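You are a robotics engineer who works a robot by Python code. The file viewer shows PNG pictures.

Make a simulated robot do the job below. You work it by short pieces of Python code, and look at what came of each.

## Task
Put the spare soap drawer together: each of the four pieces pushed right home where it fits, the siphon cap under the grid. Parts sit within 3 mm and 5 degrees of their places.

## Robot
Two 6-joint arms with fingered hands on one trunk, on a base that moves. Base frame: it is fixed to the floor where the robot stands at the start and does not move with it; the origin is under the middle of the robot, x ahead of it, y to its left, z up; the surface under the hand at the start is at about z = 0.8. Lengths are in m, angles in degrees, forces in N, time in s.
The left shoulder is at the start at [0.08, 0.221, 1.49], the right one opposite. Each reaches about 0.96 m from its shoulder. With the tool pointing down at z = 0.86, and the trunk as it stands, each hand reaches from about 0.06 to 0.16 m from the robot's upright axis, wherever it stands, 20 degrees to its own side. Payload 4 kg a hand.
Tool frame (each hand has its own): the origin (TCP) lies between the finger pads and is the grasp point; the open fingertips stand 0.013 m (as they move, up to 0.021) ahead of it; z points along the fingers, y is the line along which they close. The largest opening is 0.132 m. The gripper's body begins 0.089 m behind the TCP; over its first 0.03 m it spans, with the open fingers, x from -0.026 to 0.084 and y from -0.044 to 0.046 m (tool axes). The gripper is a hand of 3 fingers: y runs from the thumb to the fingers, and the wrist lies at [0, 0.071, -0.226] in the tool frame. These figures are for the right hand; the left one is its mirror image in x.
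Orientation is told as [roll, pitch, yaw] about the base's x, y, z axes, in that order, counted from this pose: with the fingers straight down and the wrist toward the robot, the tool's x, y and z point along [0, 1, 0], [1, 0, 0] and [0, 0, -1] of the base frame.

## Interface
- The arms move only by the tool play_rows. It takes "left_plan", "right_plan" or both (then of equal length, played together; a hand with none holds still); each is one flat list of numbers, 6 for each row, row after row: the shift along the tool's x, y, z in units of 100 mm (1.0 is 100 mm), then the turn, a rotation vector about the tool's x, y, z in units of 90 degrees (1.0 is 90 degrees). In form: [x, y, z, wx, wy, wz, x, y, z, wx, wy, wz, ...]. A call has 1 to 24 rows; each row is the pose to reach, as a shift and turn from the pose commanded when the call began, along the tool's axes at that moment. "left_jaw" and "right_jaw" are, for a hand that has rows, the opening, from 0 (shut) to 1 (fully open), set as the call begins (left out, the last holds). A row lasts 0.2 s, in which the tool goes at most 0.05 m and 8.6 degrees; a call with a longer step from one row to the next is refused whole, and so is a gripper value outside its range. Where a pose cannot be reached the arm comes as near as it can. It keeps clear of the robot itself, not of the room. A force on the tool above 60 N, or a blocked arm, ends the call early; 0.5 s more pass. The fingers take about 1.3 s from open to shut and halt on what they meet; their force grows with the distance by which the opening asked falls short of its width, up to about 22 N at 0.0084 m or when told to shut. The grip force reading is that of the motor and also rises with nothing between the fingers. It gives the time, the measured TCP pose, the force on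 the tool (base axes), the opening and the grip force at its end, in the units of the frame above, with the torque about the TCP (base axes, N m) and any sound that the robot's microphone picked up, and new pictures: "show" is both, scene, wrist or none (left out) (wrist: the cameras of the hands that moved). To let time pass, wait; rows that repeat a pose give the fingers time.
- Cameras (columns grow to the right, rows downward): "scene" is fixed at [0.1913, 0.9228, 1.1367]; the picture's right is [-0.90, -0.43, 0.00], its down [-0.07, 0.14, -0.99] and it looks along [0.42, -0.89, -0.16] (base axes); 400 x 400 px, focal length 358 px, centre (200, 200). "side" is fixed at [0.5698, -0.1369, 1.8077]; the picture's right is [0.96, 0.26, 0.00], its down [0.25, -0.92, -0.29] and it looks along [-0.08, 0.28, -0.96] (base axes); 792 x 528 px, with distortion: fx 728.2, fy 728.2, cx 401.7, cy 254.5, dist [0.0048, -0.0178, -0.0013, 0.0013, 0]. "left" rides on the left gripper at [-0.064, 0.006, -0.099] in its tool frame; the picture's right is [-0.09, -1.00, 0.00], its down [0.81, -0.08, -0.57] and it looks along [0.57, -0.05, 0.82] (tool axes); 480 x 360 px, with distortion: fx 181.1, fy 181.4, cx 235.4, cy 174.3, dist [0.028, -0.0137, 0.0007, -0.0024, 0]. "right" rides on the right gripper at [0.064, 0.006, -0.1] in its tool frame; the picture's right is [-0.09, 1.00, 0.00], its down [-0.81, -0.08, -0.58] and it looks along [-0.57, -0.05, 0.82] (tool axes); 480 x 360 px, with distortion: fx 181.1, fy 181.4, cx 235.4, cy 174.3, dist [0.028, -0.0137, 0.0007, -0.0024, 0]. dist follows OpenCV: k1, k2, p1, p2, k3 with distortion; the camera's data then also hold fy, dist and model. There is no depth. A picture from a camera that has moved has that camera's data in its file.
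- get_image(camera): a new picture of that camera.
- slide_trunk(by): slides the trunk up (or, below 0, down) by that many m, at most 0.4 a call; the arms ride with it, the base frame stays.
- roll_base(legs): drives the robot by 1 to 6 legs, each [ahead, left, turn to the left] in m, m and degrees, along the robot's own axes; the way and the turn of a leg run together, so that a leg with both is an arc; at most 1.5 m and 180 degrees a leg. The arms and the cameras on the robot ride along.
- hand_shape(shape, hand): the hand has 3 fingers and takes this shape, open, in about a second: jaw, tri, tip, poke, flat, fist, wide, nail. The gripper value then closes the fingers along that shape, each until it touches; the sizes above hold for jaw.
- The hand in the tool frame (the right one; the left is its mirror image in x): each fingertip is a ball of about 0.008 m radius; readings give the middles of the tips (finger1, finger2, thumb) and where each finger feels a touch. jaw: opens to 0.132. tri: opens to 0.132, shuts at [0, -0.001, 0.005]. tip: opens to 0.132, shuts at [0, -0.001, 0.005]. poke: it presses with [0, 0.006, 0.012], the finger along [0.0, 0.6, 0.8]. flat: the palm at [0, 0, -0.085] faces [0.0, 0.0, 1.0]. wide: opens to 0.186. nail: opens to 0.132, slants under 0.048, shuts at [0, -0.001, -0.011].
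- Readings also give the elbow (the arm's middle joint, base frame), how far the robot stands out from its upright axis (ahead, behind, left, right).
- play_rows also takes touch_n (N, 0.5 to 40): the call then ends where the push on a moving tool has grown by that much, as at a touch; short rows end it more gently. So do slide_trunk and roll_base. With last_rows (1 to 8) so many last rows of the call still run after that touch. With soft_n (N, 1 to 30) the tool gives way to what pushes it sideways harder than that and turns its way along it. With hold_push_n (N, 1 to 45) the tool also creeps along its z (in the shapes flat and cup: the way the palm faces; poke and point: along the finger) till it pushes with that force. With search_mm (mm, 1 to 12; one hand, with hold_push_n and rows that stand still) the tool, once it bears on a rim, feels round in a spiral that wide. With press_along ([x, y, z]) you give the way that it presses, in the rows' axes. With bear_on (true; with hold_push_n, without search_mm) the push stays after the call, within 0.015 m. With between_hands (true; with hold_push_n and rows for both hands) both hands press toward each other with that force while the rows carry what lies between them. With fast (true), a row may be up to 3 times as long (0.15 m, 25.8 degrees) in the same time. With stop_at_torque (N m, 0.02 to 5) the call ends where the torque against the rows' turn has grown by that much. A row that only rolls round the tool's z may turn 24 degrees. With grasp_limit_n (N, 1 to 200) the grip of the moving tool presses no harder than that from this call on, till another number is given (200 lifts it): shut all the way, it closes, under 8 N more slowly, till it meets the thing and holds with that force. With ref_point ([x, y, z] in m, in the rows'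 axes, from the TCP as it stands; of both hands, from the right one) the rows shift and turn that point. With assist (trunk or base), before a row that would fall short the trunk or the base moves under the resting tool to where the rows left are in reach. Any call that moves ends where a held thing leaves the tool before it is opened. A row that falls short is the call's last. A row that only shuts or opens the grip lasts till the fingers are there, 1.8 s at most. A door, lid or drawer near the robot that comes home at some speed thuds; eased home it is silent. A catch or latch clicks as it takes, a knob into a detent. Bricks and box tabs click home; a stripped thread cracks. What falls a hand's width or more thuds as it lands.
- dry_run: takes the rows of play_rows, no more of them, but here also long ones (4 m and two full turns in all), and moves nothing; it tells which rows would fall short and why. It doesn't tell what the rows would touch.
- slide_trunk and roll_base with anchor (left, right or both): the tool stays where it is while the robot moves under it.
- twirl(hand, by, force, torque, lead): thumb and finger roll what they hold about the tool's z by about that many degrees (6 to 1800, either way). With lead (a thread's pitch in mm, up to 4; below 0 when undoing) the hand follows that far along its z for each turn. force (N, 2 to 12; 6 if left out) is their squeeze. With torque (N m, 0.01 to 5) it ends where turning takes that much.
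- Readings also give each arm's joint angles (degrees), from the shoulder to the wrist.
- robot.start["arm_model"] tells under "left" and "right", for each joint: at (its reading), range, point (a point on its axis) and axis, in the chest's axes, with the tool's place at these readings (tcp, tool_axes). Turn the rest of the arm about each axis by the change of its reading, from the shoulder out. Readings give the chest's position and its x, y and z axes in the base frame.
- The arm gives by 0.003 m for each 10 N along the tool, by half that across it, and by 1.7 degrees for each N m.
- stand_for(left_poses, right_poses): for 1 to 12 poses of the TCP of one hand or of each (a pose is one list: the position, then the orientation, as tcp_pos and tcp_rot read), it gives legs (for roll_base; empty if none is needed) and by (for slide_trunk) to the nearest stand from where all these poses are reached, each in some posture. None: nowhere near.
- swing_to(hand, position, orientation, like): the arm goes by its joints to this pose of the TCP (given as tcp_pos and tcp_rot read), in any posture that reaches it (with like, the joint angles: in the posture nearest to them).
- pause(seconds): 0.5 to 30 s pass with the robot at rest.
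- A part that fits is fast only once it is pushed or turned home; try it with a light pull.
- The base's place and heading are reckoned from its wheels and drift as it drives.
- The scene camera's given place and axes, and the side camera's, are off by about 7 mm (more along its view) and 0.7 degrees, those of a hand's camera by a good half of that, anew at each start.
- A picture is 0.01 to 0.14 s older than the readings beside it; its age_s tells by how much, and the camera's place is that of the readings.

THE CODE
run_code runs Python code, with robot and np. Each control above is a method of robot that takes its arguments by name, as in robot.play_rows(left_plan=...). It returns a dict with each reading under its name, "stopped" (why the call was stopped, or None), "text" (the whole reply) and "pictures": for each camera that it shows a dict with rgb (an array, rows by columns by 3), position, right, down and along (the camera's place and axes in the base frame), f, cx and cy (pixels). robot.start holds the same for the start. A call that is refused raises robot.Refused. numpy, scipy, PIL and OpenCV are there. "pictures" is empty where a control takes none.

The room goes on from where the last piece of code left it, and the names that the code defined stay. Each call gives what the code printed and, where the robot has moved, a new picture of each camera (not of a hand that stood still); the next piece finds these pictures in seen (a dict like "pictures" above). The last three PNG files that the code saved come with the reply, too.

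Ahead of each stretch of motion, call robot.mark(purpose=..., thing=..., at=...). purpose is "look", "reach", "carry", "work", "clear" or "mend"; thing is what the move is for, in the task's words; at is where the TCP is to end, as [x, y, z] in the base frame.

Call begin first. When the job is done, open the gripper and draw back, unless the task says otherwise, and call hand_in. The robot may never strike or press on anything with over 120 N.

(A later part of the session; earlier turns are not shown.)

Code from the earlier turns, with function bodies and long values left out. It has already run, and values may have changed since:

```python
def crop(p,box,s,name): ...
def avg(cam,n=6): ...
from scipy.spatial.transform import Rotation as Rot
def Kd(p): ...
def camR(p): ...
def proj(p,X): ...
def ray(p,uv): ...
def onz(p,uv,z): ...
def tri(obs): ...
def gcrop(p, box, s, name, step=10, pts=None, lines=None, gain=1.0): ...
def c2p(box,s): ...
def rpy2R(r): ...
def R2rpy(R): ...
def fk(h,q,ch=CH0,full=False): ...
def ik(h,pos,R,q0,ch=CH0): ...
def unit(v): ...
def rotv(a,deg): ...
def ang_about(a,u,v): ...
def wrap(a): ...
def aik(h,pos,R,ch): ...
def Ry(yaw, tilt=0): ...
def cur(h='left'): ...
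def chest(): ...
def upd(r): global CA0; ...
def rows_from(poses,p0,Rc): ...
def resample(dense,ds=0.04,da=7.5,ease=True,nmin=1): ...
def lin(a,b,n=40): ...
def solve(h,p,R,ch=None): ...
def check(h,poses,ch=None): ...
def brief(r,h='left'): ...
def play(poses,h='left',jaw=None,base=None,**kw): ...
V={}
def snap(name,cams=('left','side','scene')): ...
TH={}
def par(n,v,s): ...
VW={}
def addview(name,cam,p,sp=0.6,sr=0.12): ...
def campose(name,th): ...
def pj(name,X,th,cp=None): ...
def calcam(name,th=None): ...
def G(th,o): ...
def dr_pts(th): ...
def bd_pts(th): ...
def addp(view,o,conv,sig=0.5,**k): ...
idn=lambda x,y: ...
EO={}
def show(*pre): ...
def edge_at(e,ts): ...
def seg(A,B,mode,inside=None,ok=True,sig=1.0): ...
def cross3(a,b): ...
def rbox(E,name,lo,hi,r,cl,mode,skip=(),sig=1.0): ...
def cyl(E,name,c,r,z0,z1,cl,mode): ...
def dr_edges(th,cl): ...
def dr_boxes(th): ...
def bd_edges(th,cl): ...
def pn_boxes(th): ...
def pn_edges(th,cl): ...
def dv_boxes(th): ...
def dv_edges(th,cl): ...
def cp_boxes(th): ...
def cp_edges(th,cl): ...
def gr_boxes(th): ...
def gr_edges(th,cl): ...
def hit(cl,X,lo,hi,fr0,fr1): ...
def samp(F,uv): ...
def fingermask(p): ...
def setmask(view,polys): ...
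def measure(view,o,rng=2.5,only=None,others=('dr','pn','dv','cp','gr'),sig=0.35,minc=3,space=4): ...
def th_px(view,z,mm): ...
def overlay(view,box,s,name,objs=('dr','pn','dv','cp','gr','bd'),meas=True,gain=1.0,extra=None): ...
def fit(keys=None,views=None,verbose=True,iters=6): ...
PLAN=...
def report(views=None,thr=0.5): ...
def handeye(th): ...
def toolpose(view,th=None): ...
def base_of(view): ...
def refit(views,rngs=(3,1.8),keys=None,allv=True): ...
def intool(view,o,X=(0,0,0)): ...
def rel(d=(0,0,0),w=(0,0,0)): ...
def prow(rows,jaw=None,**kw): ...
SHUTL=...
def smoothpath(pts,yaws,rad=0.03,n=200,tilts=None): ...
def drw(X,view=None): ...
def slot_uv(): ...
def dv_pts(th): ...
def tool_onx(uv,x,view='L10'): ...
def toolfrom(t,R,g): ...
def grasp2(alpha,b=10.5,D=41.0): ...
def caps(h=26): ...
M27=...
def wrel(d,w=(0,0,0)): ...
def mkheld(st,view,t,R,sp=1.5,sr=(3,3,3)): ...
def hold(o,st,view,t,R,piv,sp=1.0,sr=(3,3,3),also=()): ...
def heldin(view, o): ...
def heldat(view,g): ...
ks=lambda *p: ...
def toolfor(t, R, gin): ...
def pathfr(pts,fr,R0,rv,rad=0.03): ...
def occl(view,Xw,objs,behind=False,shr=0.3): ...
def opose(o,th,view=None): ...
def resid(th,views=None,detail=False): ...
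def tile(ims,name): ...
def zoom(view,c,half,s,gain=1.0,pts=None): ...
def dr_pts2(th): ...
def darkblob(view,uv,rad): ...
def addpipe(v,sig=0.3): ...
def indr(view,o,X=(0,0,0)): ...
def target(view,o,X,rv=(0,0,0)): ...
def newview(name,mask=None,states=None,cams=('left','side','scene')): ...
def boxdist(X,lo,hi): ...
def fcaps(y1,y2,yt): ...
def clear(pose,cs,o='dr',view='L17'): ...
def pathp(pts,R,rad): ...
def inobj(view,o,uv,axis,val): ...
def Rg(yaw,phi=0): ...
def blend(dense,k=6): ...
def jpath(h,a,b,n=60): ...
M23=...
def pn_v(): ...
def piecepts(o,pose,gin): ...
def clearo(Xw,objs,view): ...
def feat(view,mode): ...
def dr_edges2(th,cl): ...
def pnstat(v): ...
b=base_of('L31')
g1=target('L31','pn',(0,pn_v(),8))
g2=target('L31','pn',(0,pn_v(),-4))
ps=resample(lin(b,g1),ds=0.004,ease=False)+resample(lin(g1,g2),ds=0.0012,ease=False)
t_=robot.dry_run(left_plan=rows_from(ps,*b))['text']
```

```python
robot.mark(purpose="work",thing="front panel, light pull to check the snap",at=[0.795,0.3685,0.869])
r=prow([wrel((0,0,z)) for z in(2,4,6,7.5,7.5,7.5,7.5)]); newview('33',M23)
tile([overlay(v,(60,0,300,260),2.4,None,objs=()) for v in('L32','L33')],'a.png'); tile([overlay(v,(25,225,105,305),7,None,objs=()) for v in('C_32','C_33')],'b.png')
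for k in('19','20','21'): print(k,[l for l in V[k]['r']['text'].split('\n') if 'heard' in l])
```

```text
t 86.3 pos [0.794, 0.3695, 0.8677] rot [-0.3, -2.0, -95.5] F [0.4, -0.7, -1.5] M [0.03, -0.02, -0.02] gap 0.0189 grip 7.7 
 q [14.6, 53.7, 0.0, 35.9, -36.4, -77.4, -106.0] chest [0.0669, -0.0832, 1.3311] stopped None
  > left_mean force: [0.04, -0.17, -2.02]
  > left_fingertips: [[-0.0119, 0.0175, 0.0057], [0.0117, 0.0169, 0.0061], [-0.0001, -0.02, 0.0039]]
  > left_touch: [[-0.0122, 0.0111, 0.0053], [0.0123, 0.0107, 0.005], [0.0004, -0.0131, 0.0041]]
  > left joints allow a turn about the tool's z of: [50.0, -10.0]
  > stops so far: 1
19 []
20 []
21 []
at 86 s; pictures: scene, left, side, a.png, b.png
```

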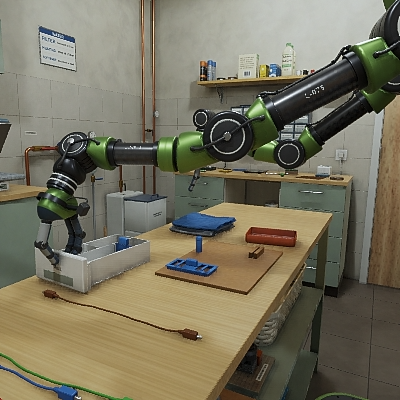

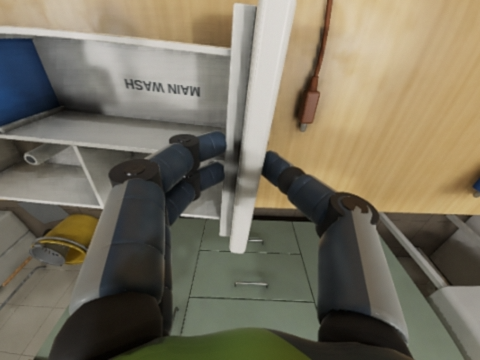

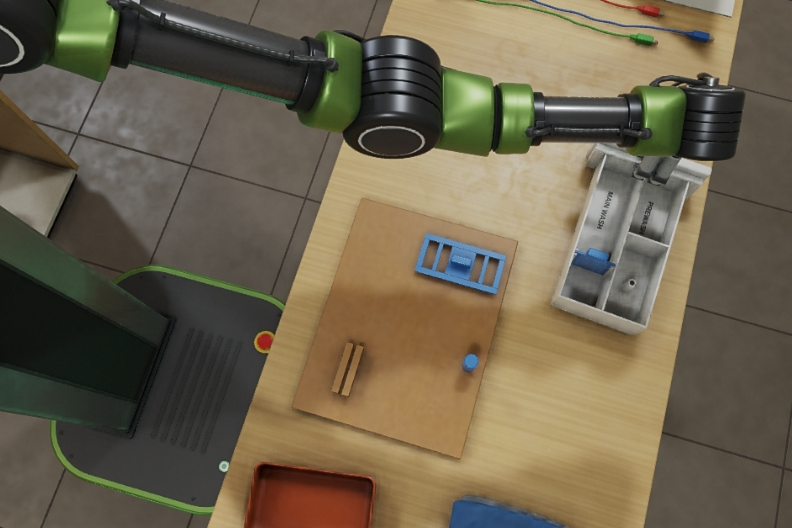

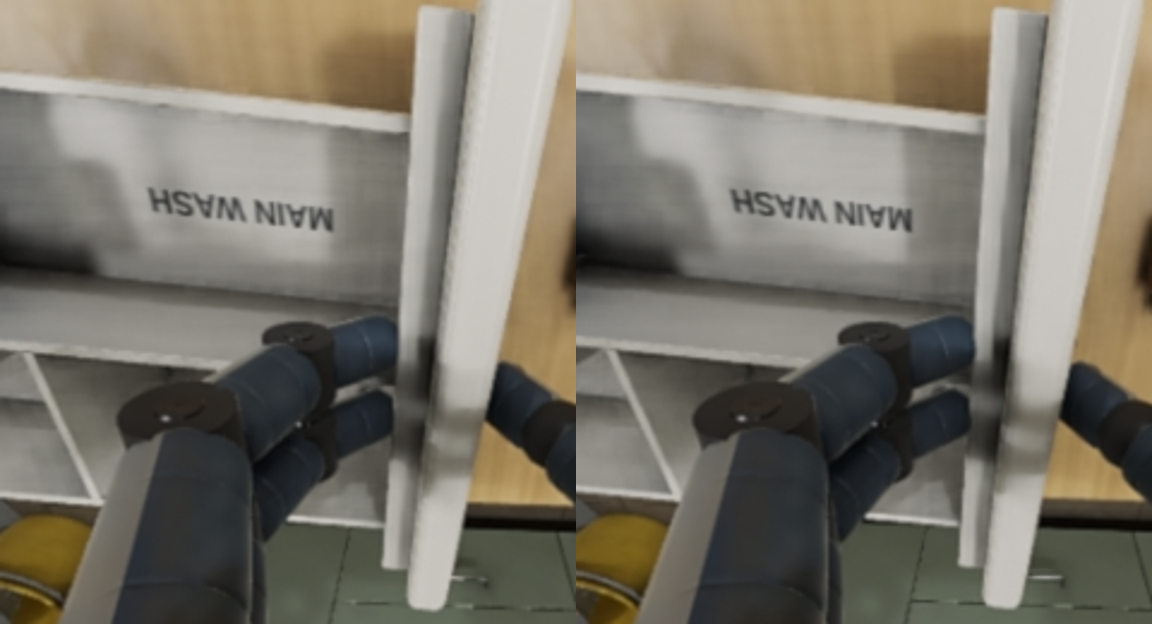

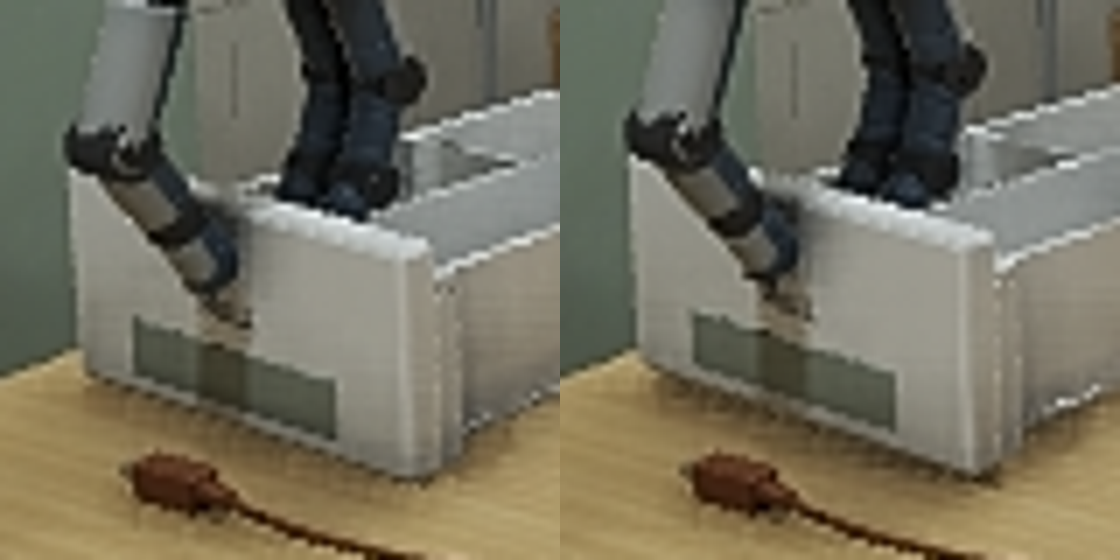

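```python
robot.mark(purpose="clear",thing="front panel",at=[0.79,0.36,0.92])
r=prow([wrel((0,0,z)) for z in(-2,-3.8)])
r=prow([wrel((0,0,z)) for z in(0,0,0,5,15,28,40)],jaw=0.28)
for k in 'xya': par('dr1.'+k,TH['dr.'+k],2)
for n,v,s in [('pn2.x',0,3),('pn2.y',0,3),('pn2.z',TH['z0'],3),('pn2.a',TH['dr.a'],1),('pn2.tx',0,1),('pn2.ty',0,1)]: par(n,v,s)
x=drw((0,pn_v(),0)); par('pn2.x',x[0],3); par('pn2.y',x[1],3)
STATE={'dv':'dv2','pn':'pn2','dr':'dr1'}
newview('34',M27)
```

```text
t 87.0 pos [0.7936, 0.369, 0.8655] rot [-0.3, -2.0, -95.5] F [-0.1, -1.0, -1.8] M [0.01, 0.0, -0.01] gap 0.0189 grip 8.2 
 q [14.7, 54.1, 0.0, 34.6, -36.4, -76.7, -105.6] chest [0.0669, -0.0833, 1.3311] stopped None
  > left_fingertips: [[-0.0119, 0.0175, 0.0057], [0.0117, 0.0169, 0.0061], [-0.0001, -0.02, 0.0039]]
  > left_touch: [[-0.0119, 0.0105, 0.0052], [0.0124, 0.0108, 0.0045], [0.0001, -0.0124, 0.0042]]
  > left joints allow a turn about the tool's z of: [50.0, -10.0]
  > stops so far: 1
t 90.6 pos [0.7958, 0.3704, 0.9051] rot [-0.3, -2.0, -95.5] F [0.1, 0.8, -0.6] M [0.03, 0.03, -0.01] gap 0.037 grip 0.1 
 q [14.7, 53.2, 0.0, 43.1, -35.6, -82.8, -110.1] chest [0.0665, -0.0834, 1.3311] stopped None
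  > left_fingertips: [[-0.0118, 0.0272, 0.0064], [0.0119, 0.0267, 0.0064], [0.0, -0.0271, 0.0039]]
  > left joints allow a turn about the tool's z of: [50.0, -20.0]
  > stops so far: 1
at 91 s; pictures: scene, left, side
```

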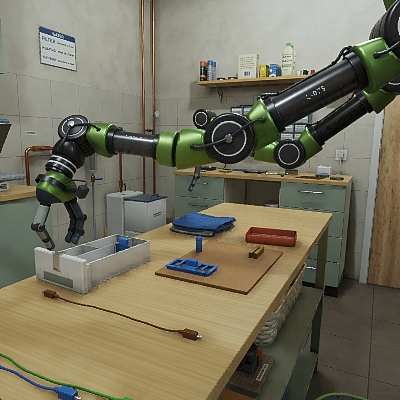

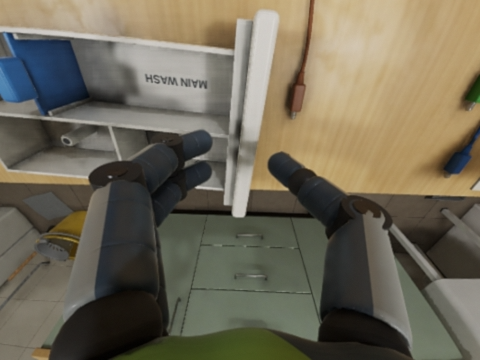

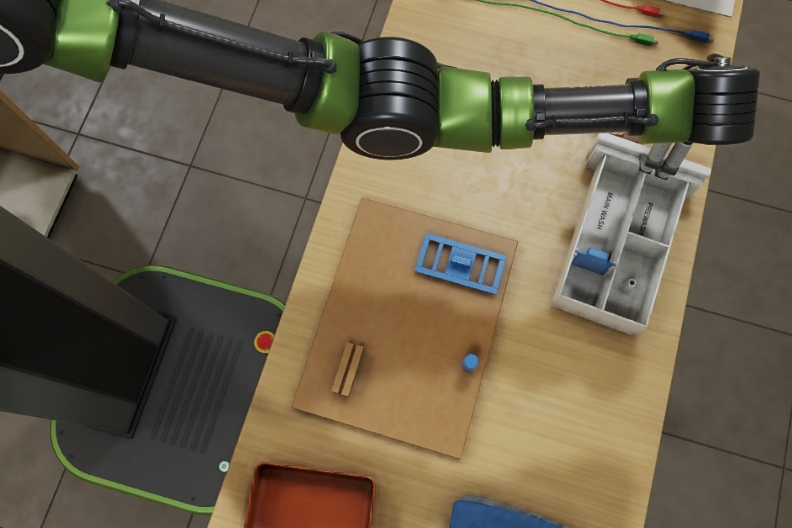

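```python
PLAN.update({'L34':['dr','pn'],'S_34':['dr']}); setmask('S_34',[[(570,90),(760,90),(760,145),(695,147),(680,180),(638,180),(640,140),(570,135)]]); addpipe('L34')
refit(['L34','S_34'],(2.5,1.5),ks('L34.','dr1.','pn2.'),False); show('dr1','dr.x','dr.y','dr.a'); print('panel',indr('L34','pn'),pn_v())
# divider: top and bottom edges only
for k in [k for k in EO if k[1]=='dv' and VW[k[0]]['states'].get('dv')=='dv2']: del EO[k]
for v in('L19','C_19','S_22','C_22'): PLAN[v]=[o for o in PLAN[v] if o!='dv']
for rng in(2.5,1.5):
    for v in('L28','L29','L30','L31','S_22','S_28','C_22'): measure(v,'dv',rng,only=('t','py'))
    fit(ks('dv2.'),['L28','L29','L30','L31','S_22','S_28','C_22'])
show('dv2','dv.H','dv.Ht'); print(indr('L28','dv'),slot_uv()); print({k:round(float(np.mean(v)),1) for k,v in resid(TH,['L28','L29','S_22','C_22'],detail=True).items() if k[1]=='dv'})
overlay('L29',(5,20,125,125),9,'a.png',objs=('dv',)); gcrop(VW['L29']['p'],(5,20,125,125),9,'b.png',step=5,gain=1.3)
```

```text
L34 [ 66.5 140.8] [ 66.6 141.2]
rms 0.42 n 344 it 1
rms 0.36 n 335 it 1
dr.x 785.25(0.37)  dr.y 251.19(0.38)  dr.a -5.62(0.06)  dr1.x 785.31(0.12)  dr1.y 251.94(0.16)  dr1.a -5.59(0.08)
panel (array([  0.0855, 124.2845,  -0.4937]), array([ 0.1666,  0.2572, -0.2427])) 124.05424667561928
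rms 0.41 n 1049 it 2
rms 0.42 n 1051 it 1
dv.H 56.15(0.39)  dv.Ht 73.72(0.43)  dv2.x 750.80(0.38)  dv2.y 208.13(0.22)  dv2.z 802.88(0.11)  dv2.a -5.41(0.30)  dv2.tx -0.32(0.22)  dv2.ty -0.60(0.32)
(array([-30.0736, -46.2291,   1.0167]), array([-0.317 , -0.6018,  0.2123])) (-30.25593051171548, -45.95694002919685)
{('L28', 'dv', 'py-z+'): -0.3, ('L28', 'dv', 'ty-z+'): 0.1, ('L28', 'dv', 'tx+z+'): -0.1, ('L28', 'dv', 'tx-y-'): -0.4, ('L28', 'dv', 'tx+y+'): -0.2, ('L29', 'dv', 'py-z+'): -0.3, ('L29', 'dv', 'ty-z+'): 0.1, ('L29', 'dv', 'tx+z+'): -0.3, ('L29', 'dv', 'tx-y-'): -0.3, ('L29', 'dv', 'tx+y+'): -0.3, ('S_22', 'dv', 'py-z-'): 0.1, ('S_22', 'dv', 'py+z+'): -0.0, ('S_22', 'dv', 'ty+z+'): 0.1, ('C_22', 'dv', 'py-z+'): 0.4, ('C_22', 'dv', 'ty-z+'): 0.3, ('C_22', 'dv', 'tx-y-'): -0.2, ('C_22', 'dv', 'tx+y+'): 0.1}
at 91 s; pictures: a.png, b.png
```

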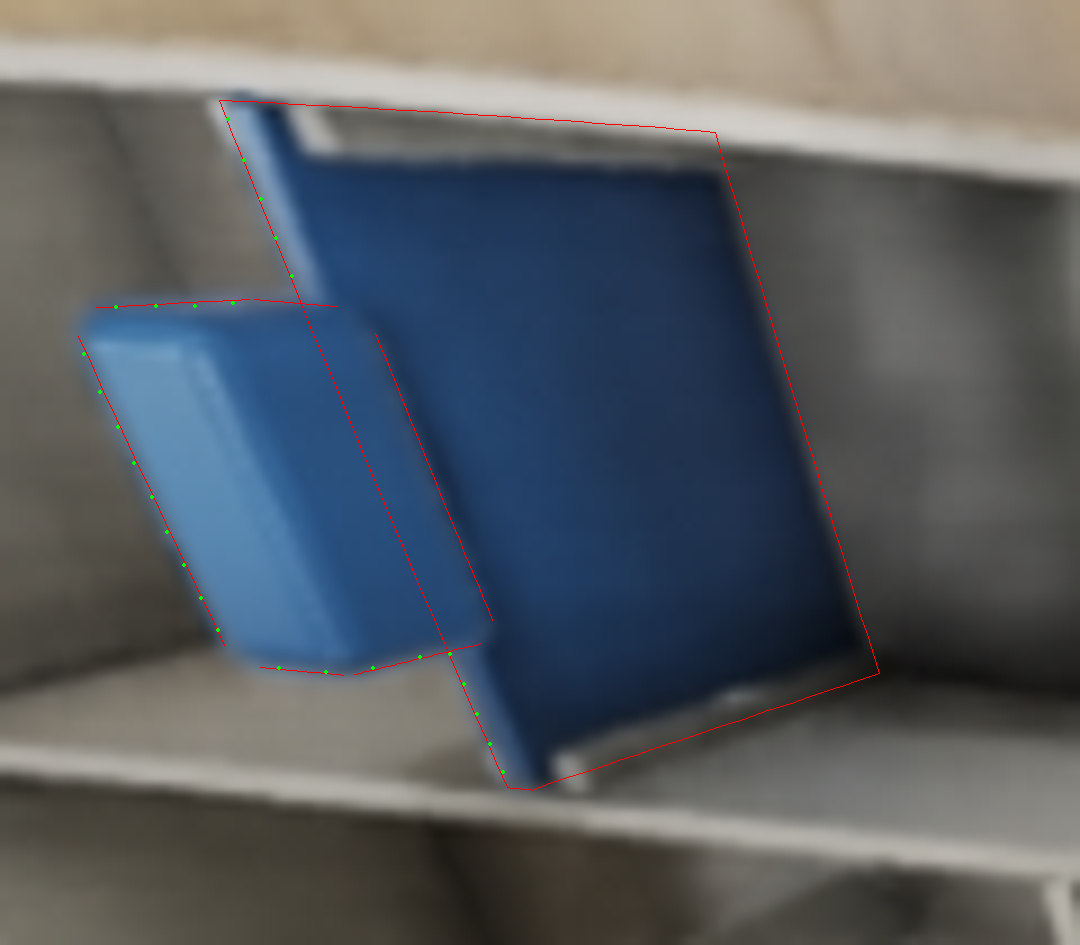

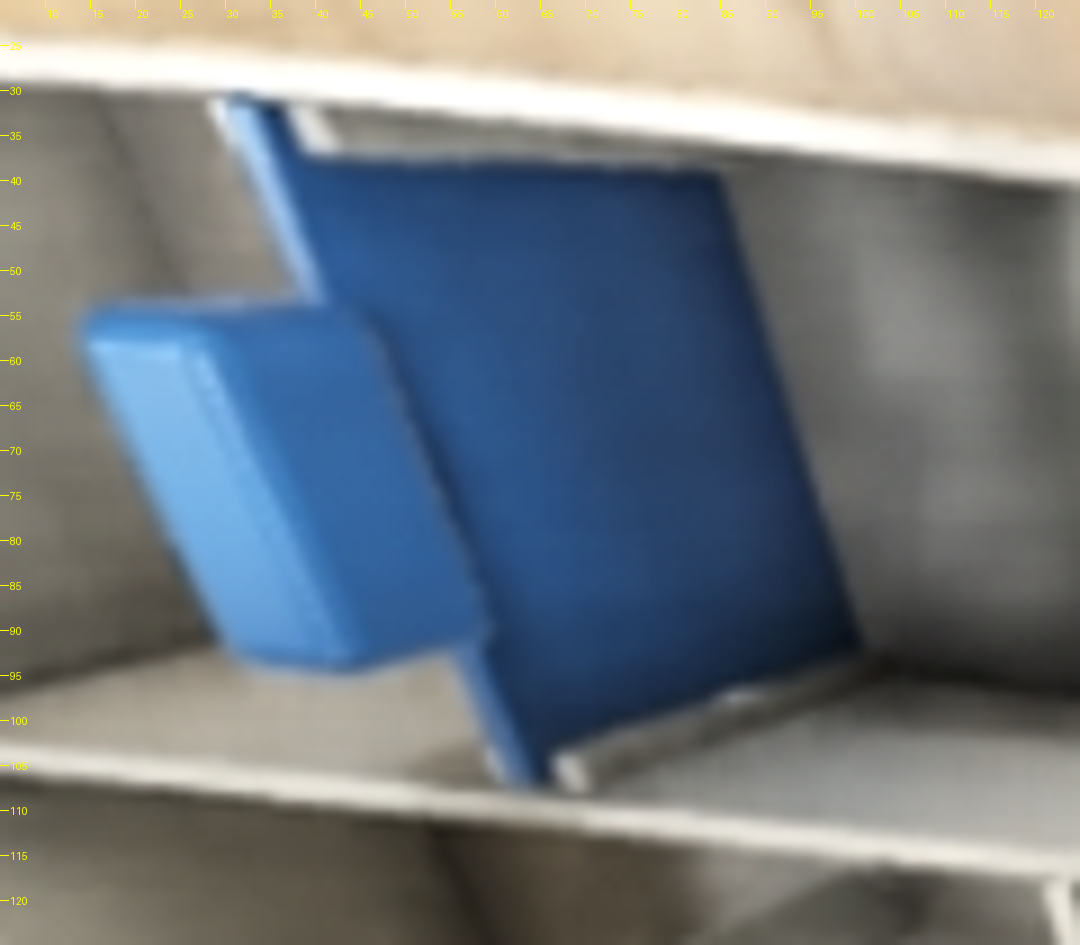

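```python
def carry_state(o,old_view,new,newdr):
    X,rv=indr(old_view,o); td=np.array([TH[newdr+'.x'],TH[newdr+'.y'],TH['z0']]); Rd=rotv([0,0,1],TH[newdr+'.a']); t=td+Rd@X
    for k,v,s in [('x',t[0],0.5),('y',t[1],0.5),('z',t[2],0.5),('a',TH[newdr+'.a']+rv[2],0.3),('tx',rv[0],0.3),('ty',rv[1],0.3)]: par(new+'.'+k,v,s)
carry_state('dv','L28','dv3','dr1'); STATE['dv']='dv3'; VW['L34']['states']['dv']='dv3'
b=base_of('L34'); t,R=opose('dv',TH,'L34'); Rp=Rg(TH['dr1.a']-90,-2); gp=(t+R@np.array([0,0,TH['dv.Ht']-8.5])-Rp@np.array([0,-0.3,4.7]))/1000; print(gp)
ps=resample(lin(b,(gp+[0,0,0.03],Rp)),ds=0.035)
robot.mark(purpose="reach",thing="divider's tab, for a light pull",at=[float(x) for x in gp])
play(ps,base=b,jaw=0.22); newview('35',M27); PLAN['L35']=['dr','dv']; addpipe('L35')
refit(['L35'],(2.5,1.5),ks('L35.','dv3.'),False); print(intool('L35','dv',(0,0,TH['dv.Ht']-8.5)))
overlay('L35',(90,20,400,240),3.6,'a.png',objs=('dv','dr'))
```

```text
[0.7502 0.2092 0.8728]
t 92.4 pos [0.7506, 0.2106, 0.9012] rot [0.0, -1.8, -95.0] F [0.2, -1.1, -0.2] M [0.0, 0.02, -0.01] gap 0.0292 grip 0.1 
 q [0.8, 38.5, 0.0, 69.5, -38.7, -100.4, -105.8] chest [0.0667, -0.0836, 1.3313] stopped None
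  > left_fingertips: [[-0.0117, 0.0223, 0.0053], [0.0117, 0.0222, 0.0051], [0.0, -0.0246, 0.0037]]
  > left joints allow a turn about the tool's z of: [70.0, -30.0]
  > stops so far: 1
L35 [226.6 179.7] [226.  180.2]
rms 0.45 n 163 it 1
rms 0.36 n 160 it 1
(array([-1.4638, -0.9252, 33.3265]), array([[ 0.9999,  0.0076, -0.0149],
       [ 0.0081, -0.9994,  0.0326],
       [-0.0146, -0.0327, -0.9994]]))
at 92 s; pictures: scene, left, side, a.png
```

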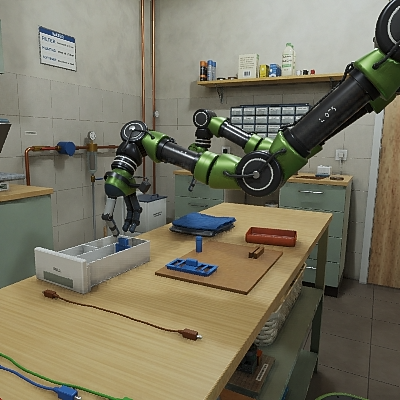

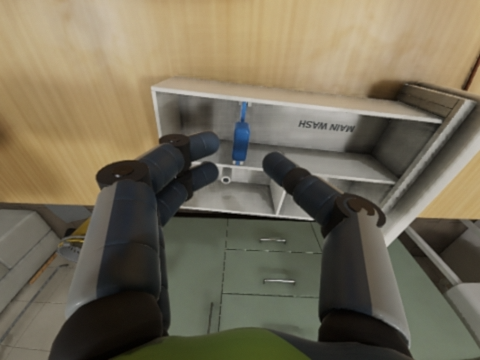

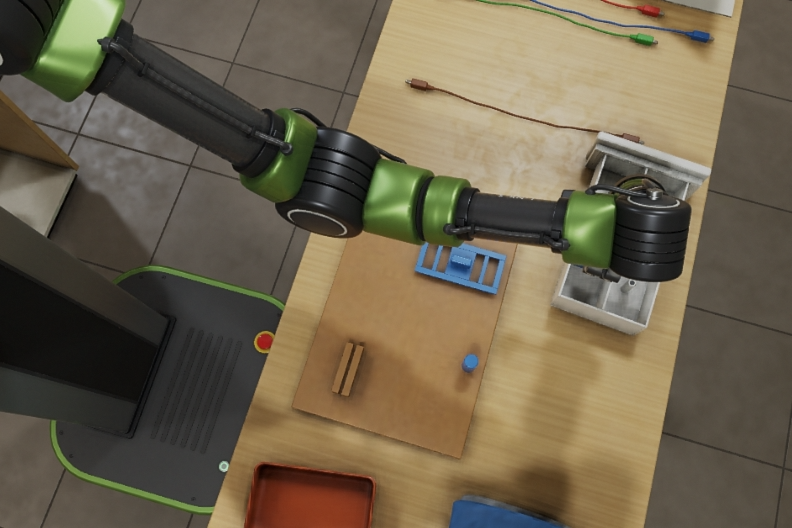

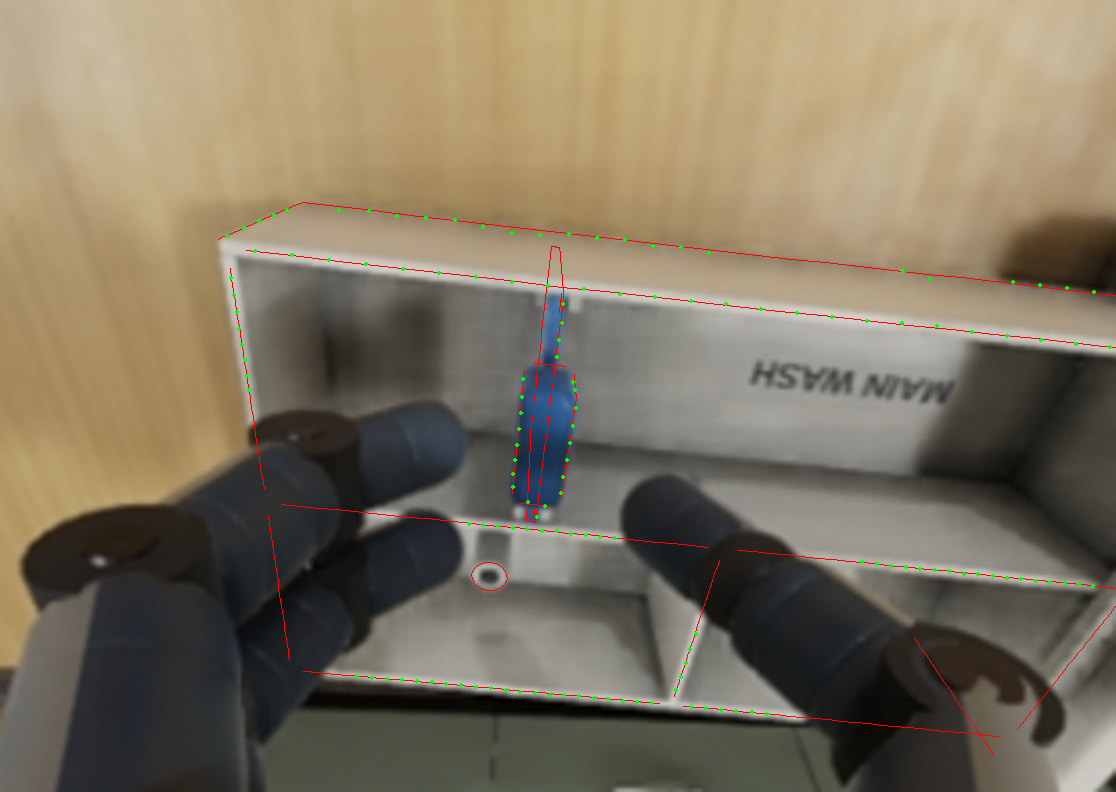

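```python
b=base_of('L35'); t,R=opose('dv',TH,'L35'); gp=(t+R@np.array([0,0,TH['dv.Ht']-8.5])-Rp@np.array([0,-0.8,4.7]))/1000
play(resample(lin(b,(gp,Rp)),ds=0.009),base=b); newview('36',M27,cams=('left',)); PLAN['L36']=['dr','dv']
refit(['L36'],(2.5,1.5),ks('L36.'),False); x,Rr=intool('L36','dv',(0,0,TH['dv.Ht']-8.5)); print(x)
d=x-[0,-0.8,4.7]; d=np.clip(d,-2,2)
r=prow([rel(d)]*6,jaw=0,grasp_limit_n=5); newview('37',SHUTL)
overlay('L37',(160,60,330,220),6,'a.png',objs=())
```

```text
t 94.1 pos [0.7491, 0.2081, 0.8739] rot [0.3, -2.1, -96.0] F [0.5, 0.4, -0.8] M [-0.01, 0.03, 0.0] gap 0.0292 grip 0.0 
 q [0.8, 37.1, 0.0, 67.5, -37.9, -96.9, -104.0] chest [0.0665, -0.0838, 1.3313] stopped None
  > left_fingertips: [[-0.0117, 0.0223, 0.0053], [0.0117, 0.0222, 0.0051], [0.0, -0.0246, 0.0037]]
  > left joints allow a turn about the tool's z of: [70.0, -40.0]
  > stops so far: 1
rms 0.74 n 165 it 1
rms 0.35 n 159 it 1
[-0.781  -1.3868  6.46  ]
t 95.6 pos [0.7481, 0.2088, 0.8718] rot [0.3, -2.1, -95.9] F [-0.3, -0.2, 0.1] M [0.02, 0.03, -0.02] gap 0.0087 grip 5.1 
 q [0.8, 36.9, 0.0, 67.5, -37.9, -96.8, -103.9] chest [0.0667, -0.0835, 1.3313] stopped None
  > left_mean force: [0.26, 0.29, 0.3]
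  > left_fingertips: [[-0.0127, 0.0123, 0.0044], [0.0118, 0.0119, 0.0056], [-0.0001, -0.0129, 0.0037]]
  > left_touch: [[-0.0117, 0.0069, 0.0054], [0.0103, 0.0064, 0.0044], [0.0005, -0.0057, 0.0046]]
  > left joints allow a turn about the tool's z of: [70.0, -40.0]
  > stops so far: 1
at 96 s; pictures: scene, left, side, a.png
```

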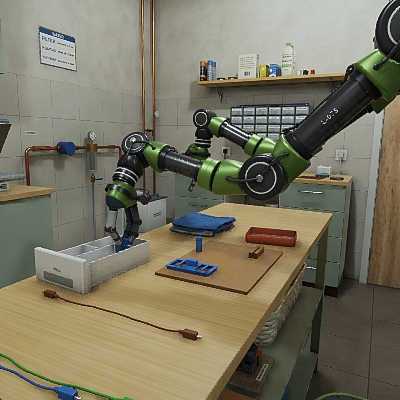

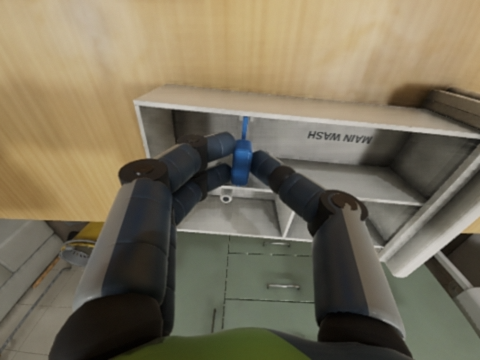

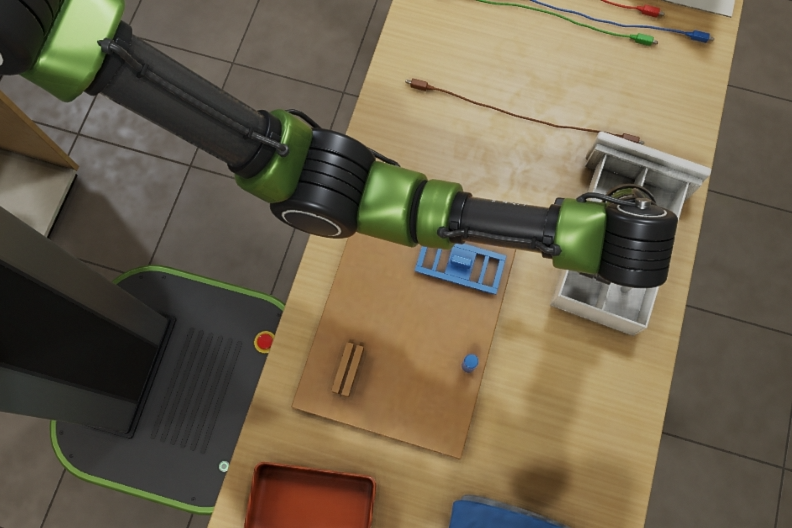

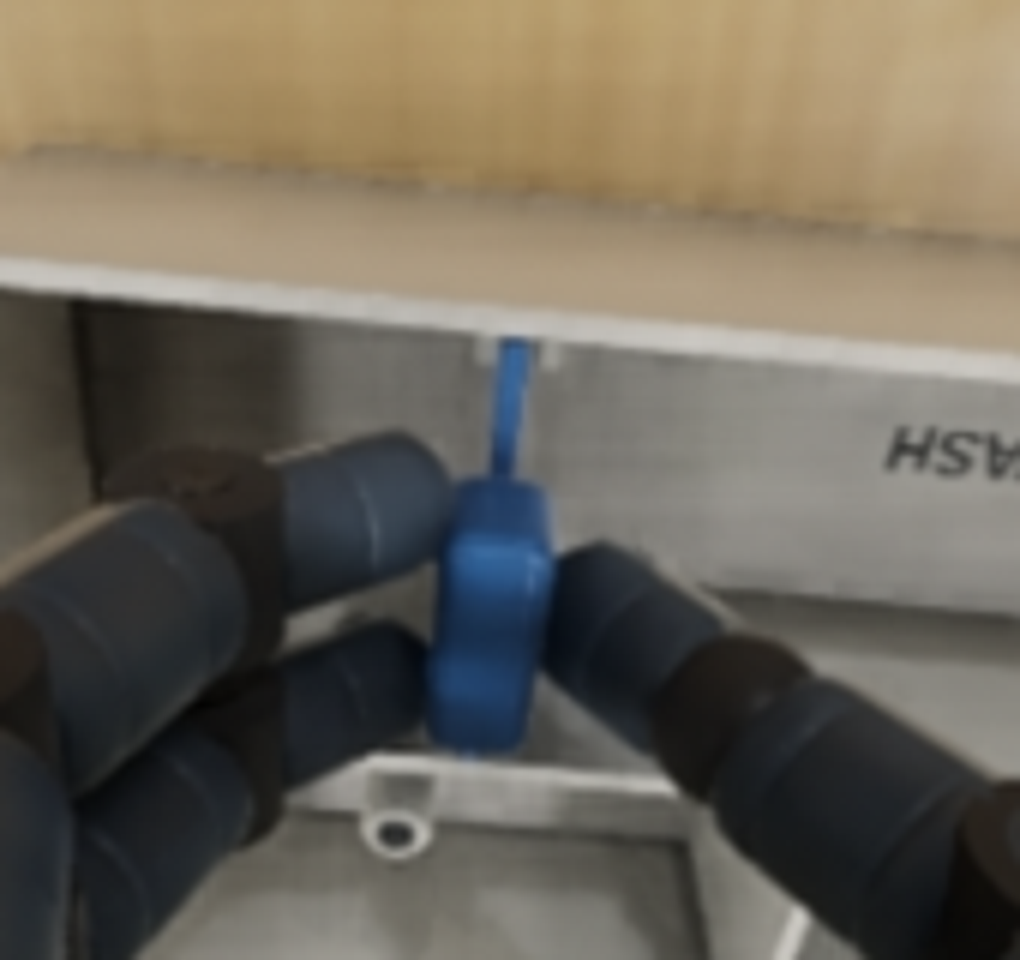

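```python
robot.mark(purpose="work",thing="divider, light pull to check the fit",at=[0.748,0.209,0.876])
r=prow([wrel((0,0,z)) for z in(1.5,3,4.5,4.5,4.5,4.5,4.5)]); newview('38',SHUTL)
tile([overlay(v,(120,70,300,240),3.2,None,objs=()) for v in('L37','L38')],'a.png'); tile([overlay(v,(80,220,160,290),7,None,objs=()) for v in('C_37','C_38')],'b.png')
```

```text
t 97.7 pos [0.7483, 0.2091, 0.8781] rot [0.3, -2.1, -95.9] F [0.7, -0.3, 0.5] M [-0.05, 0.02, 0.01] gap 0.0087 grip 5.1 
 q [0.9, 37.1, 0.0, 68.1, -37.9, -97.4, -104.5] chest [0.0666, -0.0838, 1.3313] stopped None
  > left_mean force: [-0.05, 0.03, -0.3]
  > left_fingertips: [[-0.0127, 0.0123, 0.0044], [0.0118, 0.0119, 0.0056], [-0.0001, -0.0129, 0.0037]]
  > left_touch: [[-0.0117, 0.0062, 0.0046], [0.0115, 0.0065, 0.005], [-0.0004, -0.0058, 0.0035]]
  > left joints allow a turn about the tool's z of: [70.0, -40.0]
  > stops so far: 1
at 98 s; pictures: scene, left, side, a.png, b.png
```

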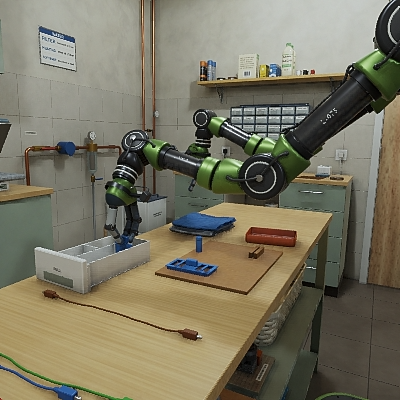

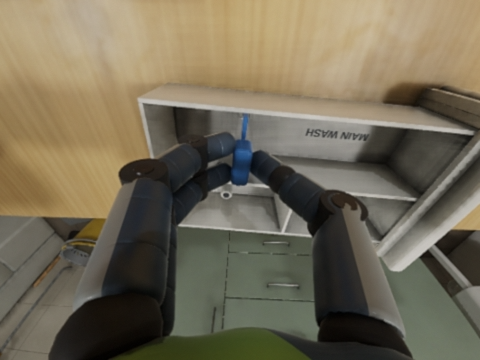

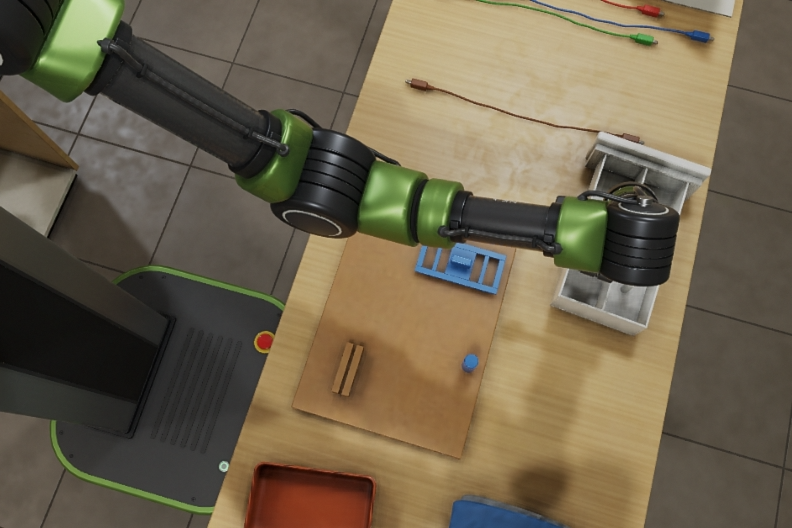

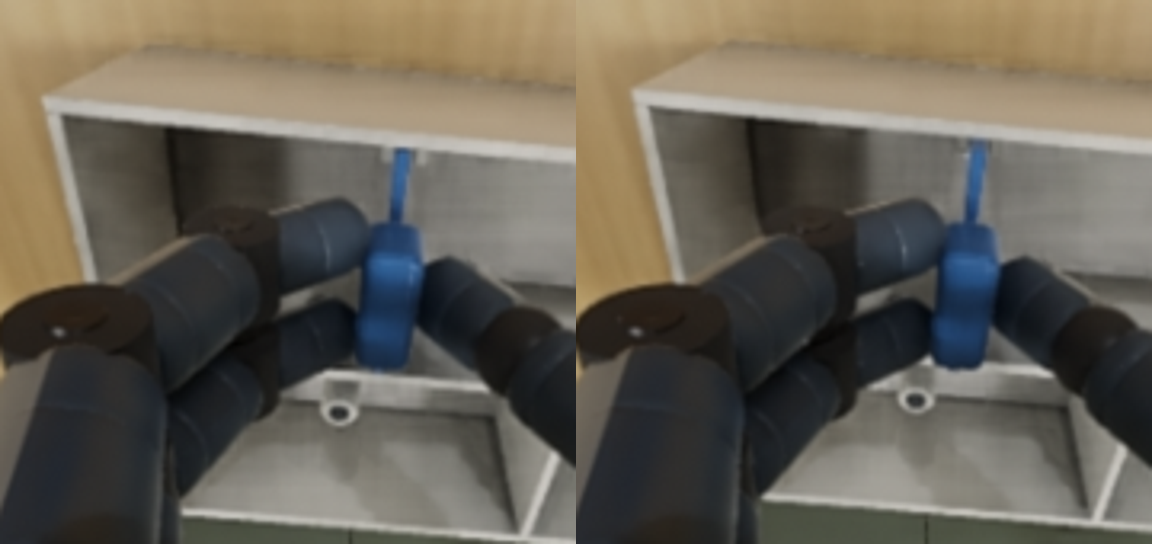

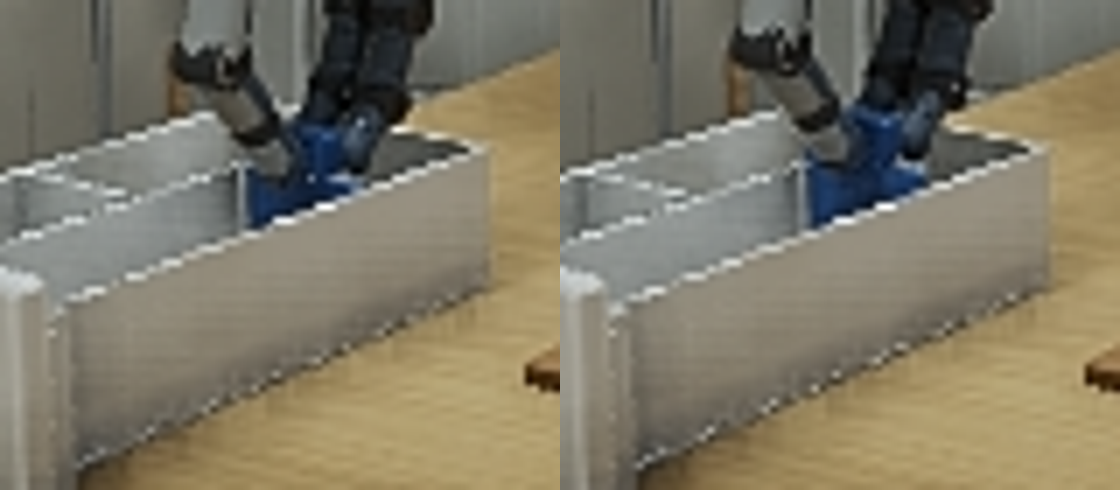

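```python
robot.mark(purpose="work",thing="divider, push it home",at=[0.748,0.209,0.871])
r=prow([wrel((0,0,-z)) for z in np.arange(1,13.1,1)],touch_n=6.5); newview('39',SHUTL)
PLAN['L39']=['dr']; refit(['L39'],(2.5,1.5),ks('L39.'),False); print(toolpose('L39')[0])
for v in('L37','L38'): PLAN[v]=['dr']; refit([v],(2.5,1.5),ks(v+'.'),False); print(toolpose(v)[0])
tile([overlay(v,(120,70,300,240),3.2,None,objs=()) for v in('L37','L39')],'a.png'); tile([overlay(v,(105,225,140,260),11,None,objs=()) for v in('C_34','C_37','C_39')],'b.png')
```

```text
t 100.3 pos [0.7484, 0.2091, 0.8713] rot [0.3, -2.1, -95.9] F [-1.2, 0.5, 1.9] M [0.0, -0.02, -0.02] gap 0.0075 grip 4.9 
 q [0.9, 37.0, 0.0, 67.1, -37.8, -96.6, -103.8] chest [0.0666, -0.0838, 1.3313] stopped stopped in row 10 (left hand): the force on the tool changed by as much as was asked; the commanded pose now lies on the row's line, as far along as the tool got
  > left_fingertips: [[-0.0118, 0.0117, 0.0047], [0.012, 0.0107, 0.0046], [0.0001, -0.0138, 0.005]]
  > left_touch: [[-0.0125, 0.0051, 0.0049], [0.0117, 0.0049, 0.0044], [-0.0002, -0.0082, 0.0049]]
  > left joints allow a turn about the tool's z of: [70.0, -40.0]
  > stops so far: 1
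  > stopped in row 10 (left hand): the force on the tool changed by as much as was asked; the commanded pose now lies on the row's line, as far along as the tool got
rms 0.39 n 130 it 1
rms 0.21 n 123 it 1
[749.9934 208.0053 870.7553]
rms 0.26 n 115 it 1
rms 0.27 n 120 it 1
[749.3321 207.6319 871.7718]
rms 0.5 n 121 it 1
rms 0.33 n 119 it 1
[749.2948 207.9423 877.5684]
at 100 s; pictures: scene, left, side, a.png, b.png
```

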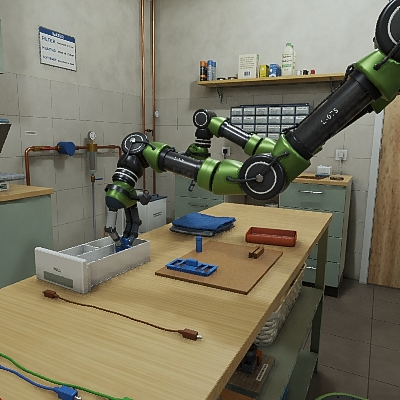

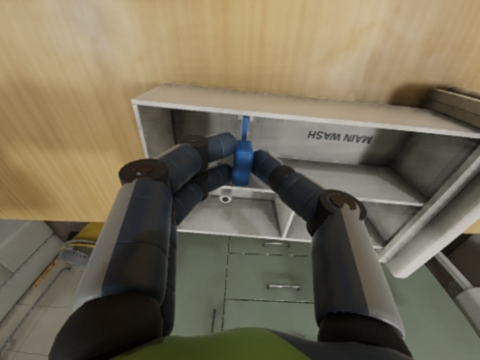

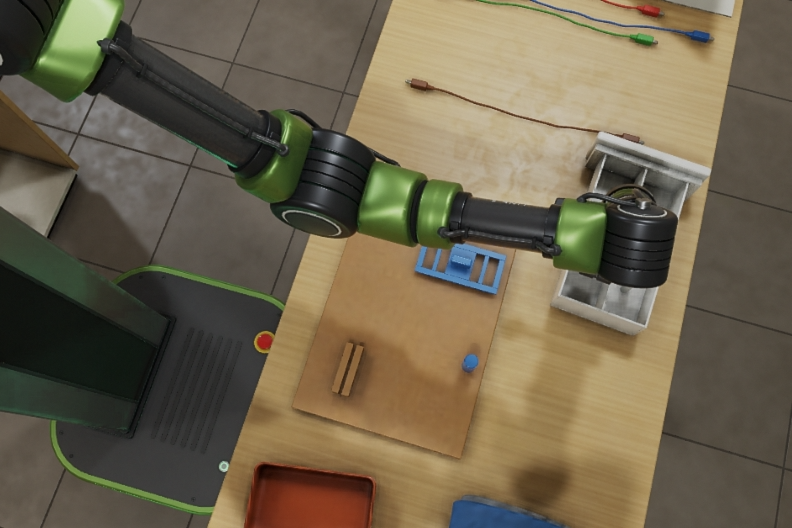

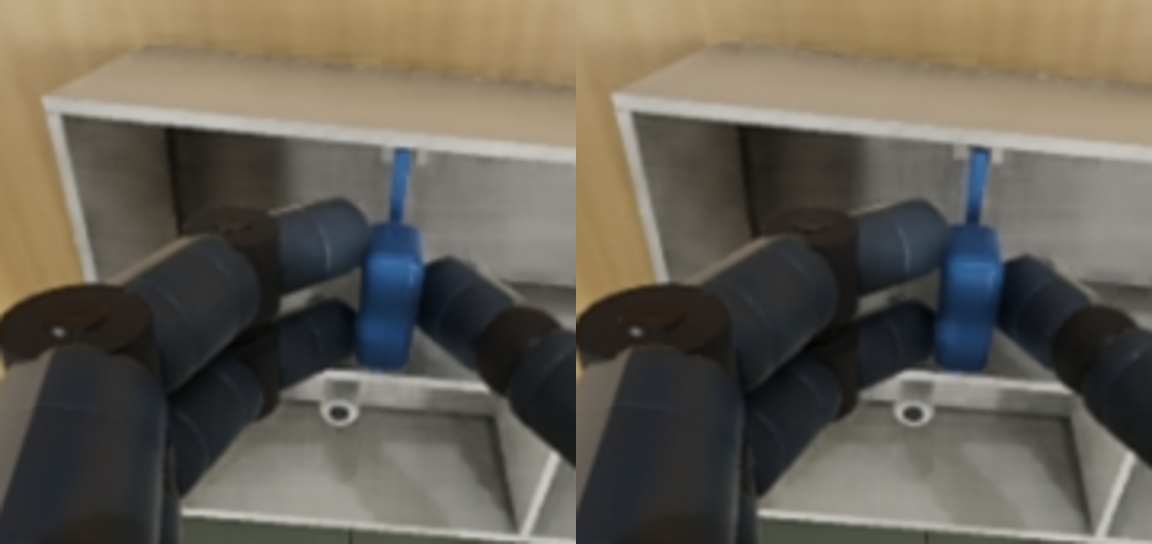

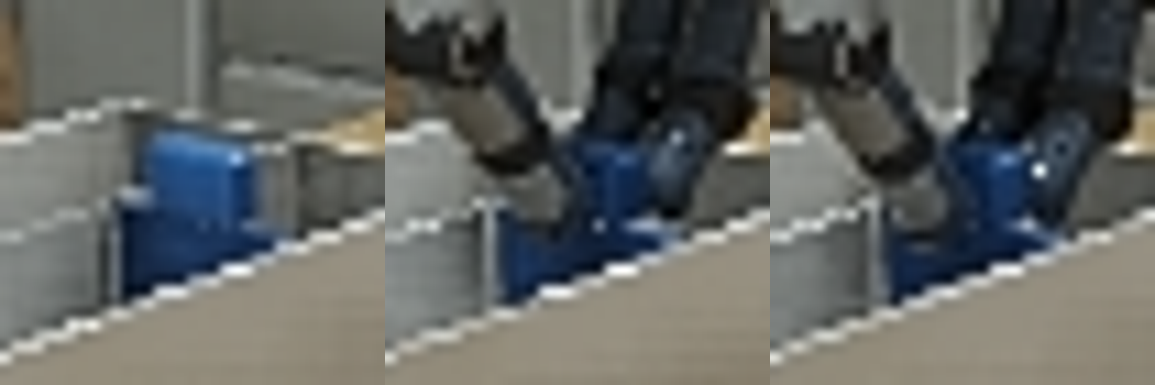

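```python
b=base_of('L39'); t,R=opose('cp',TH); Rc_=Rg(-128,-2.5); gc=(t+[0,0,TH['cp.H']-8]-Rc_@np.array([0,2.3,4.7]))/1000; print(gc); show('cp')
robot.mark(purpose="clear",thing="divider",at=[0.749,0.208,0.90])
prow([wrel((0,0,z)) for z in(0,0,4,14)],jaw=0.26)
b=(b[0]+[0,0,0.014],b[1]); pre=gc+[0,0,0.036]; rv=Rot.from_matrix(Rc_@b[1].T).as_rotvec()
ps=resample(pathfr([b[0],b[0]+[0,0,0.022],[0.69,0.12,0.91],pre],[0,0.0,0.6,1],b[1],rv,0.012),ds=0.032,da=7)
for p,R_ in ps:
    q,mg,sl=solve('left',p,R_); print(p.round(3),round(mg),clear((p,R_),fcaps(25,25,25),'dv','L39').min(),clear((p,R_),fcaps(25,25,25),'dr','L39').min())
t_=robot.dry_run(left_plan=rows_from(ps,*b))['text']; print(t_)
if 'every row' in t_:
    robot.mark(purpose="reach",thing="siphon cap",at=[float(x) for x in gc])
    play(ps,base=b); newview('40',M27); PLAN['L40']=['cp','bd','gr']; PLAN['S_40']=['dr']
    refit(['L40'],(2.5,1.5),ks('L40.'),False); overlay('L40',(130,0,450,230),3.5,'a.png',objs=('cp','bd','gr','dr'))
```

```text
[0.6226 0.0276 0.8488]
cp.x 621.04(0.35)  cp.y 25.61(0.30)  cp.a -0.00(0.00)  cp.r 9.08(0.08)  cp.H 43.12(0.23)
t 102.4 pos [0.7489, 0.2088, 0.8826] rot [0.3, -2.1, -95.9] F [0.5, 0.1, -0.1] M [0.01, 0.01, 0.0] gap 0.0347 grip 0.1 
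 q [0.9, 37.3, 0.0, 68.9, -38.0, -98.1, -105.1] chest [0.0666, -0.0838, 1.3313] stopped None
  > left_fingertips: [[-0.0116, 0.025, 0.0051], [0.0116, 0.0243, 0.0052], [-0.0002, -0.026, 0.0043]]
  > left joints allow a turn about the tool's z of: [70.0, -30.0]
  > stops so far: 1
[0.75  0.207 0.9  ] 16 17.1 31.5
[0.735 0.185 0.908] 14 17.6 36.3
[0.718 0.16  0.909] 14 26.8 37.1
[0.701 0.135 0.909] 14 49.6 37.9
[0.683 0.111 0.908] 13 71.4 40.0
[0.666 0.087 0.901] 13 93.8 52.1
[0.649 0.063 0.895] 13 114.8 69.7
[0.631 0.039 0.888] 13 138.9 91.4
[0.623 0.028 0.885] 13 151.8 102.4
every row is in reach
left fingertips at the last pose, as now bent (base frame): [[0.596, 0.015, 0.879], [0.615, 0.001, 0.879], [0.637, 0.048, 0.878]]
t 104.9 pos [0.62, 0.027, 0.8835] rot [0.1, -2.4, -128.0] F [-0.4, 0.9, 0.2] M [-0.01, -0.01, -0.01] gap 0.0347 grip 0.1 
 q [-19.7, 17.1, 0.0, 101.5, -36.3, -102.0, -121.4] chest [0.0656, -0.0846, 1.3307] stopped None
  > left_fingertips: [[-0.0116, 0.025, 0.0051], [0.0116, 0.0243, 0.0052], [-0.0002, -0.026, 0.0043]]
  > left joints allow a turn about the tool's z of: [50.0, -20.0]
  > stops so far: 1
rms 0.58 n 111 it 1
rms 0.56 n 114 it 1
at 105 s; pictures: scene, left, side, a.png
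```

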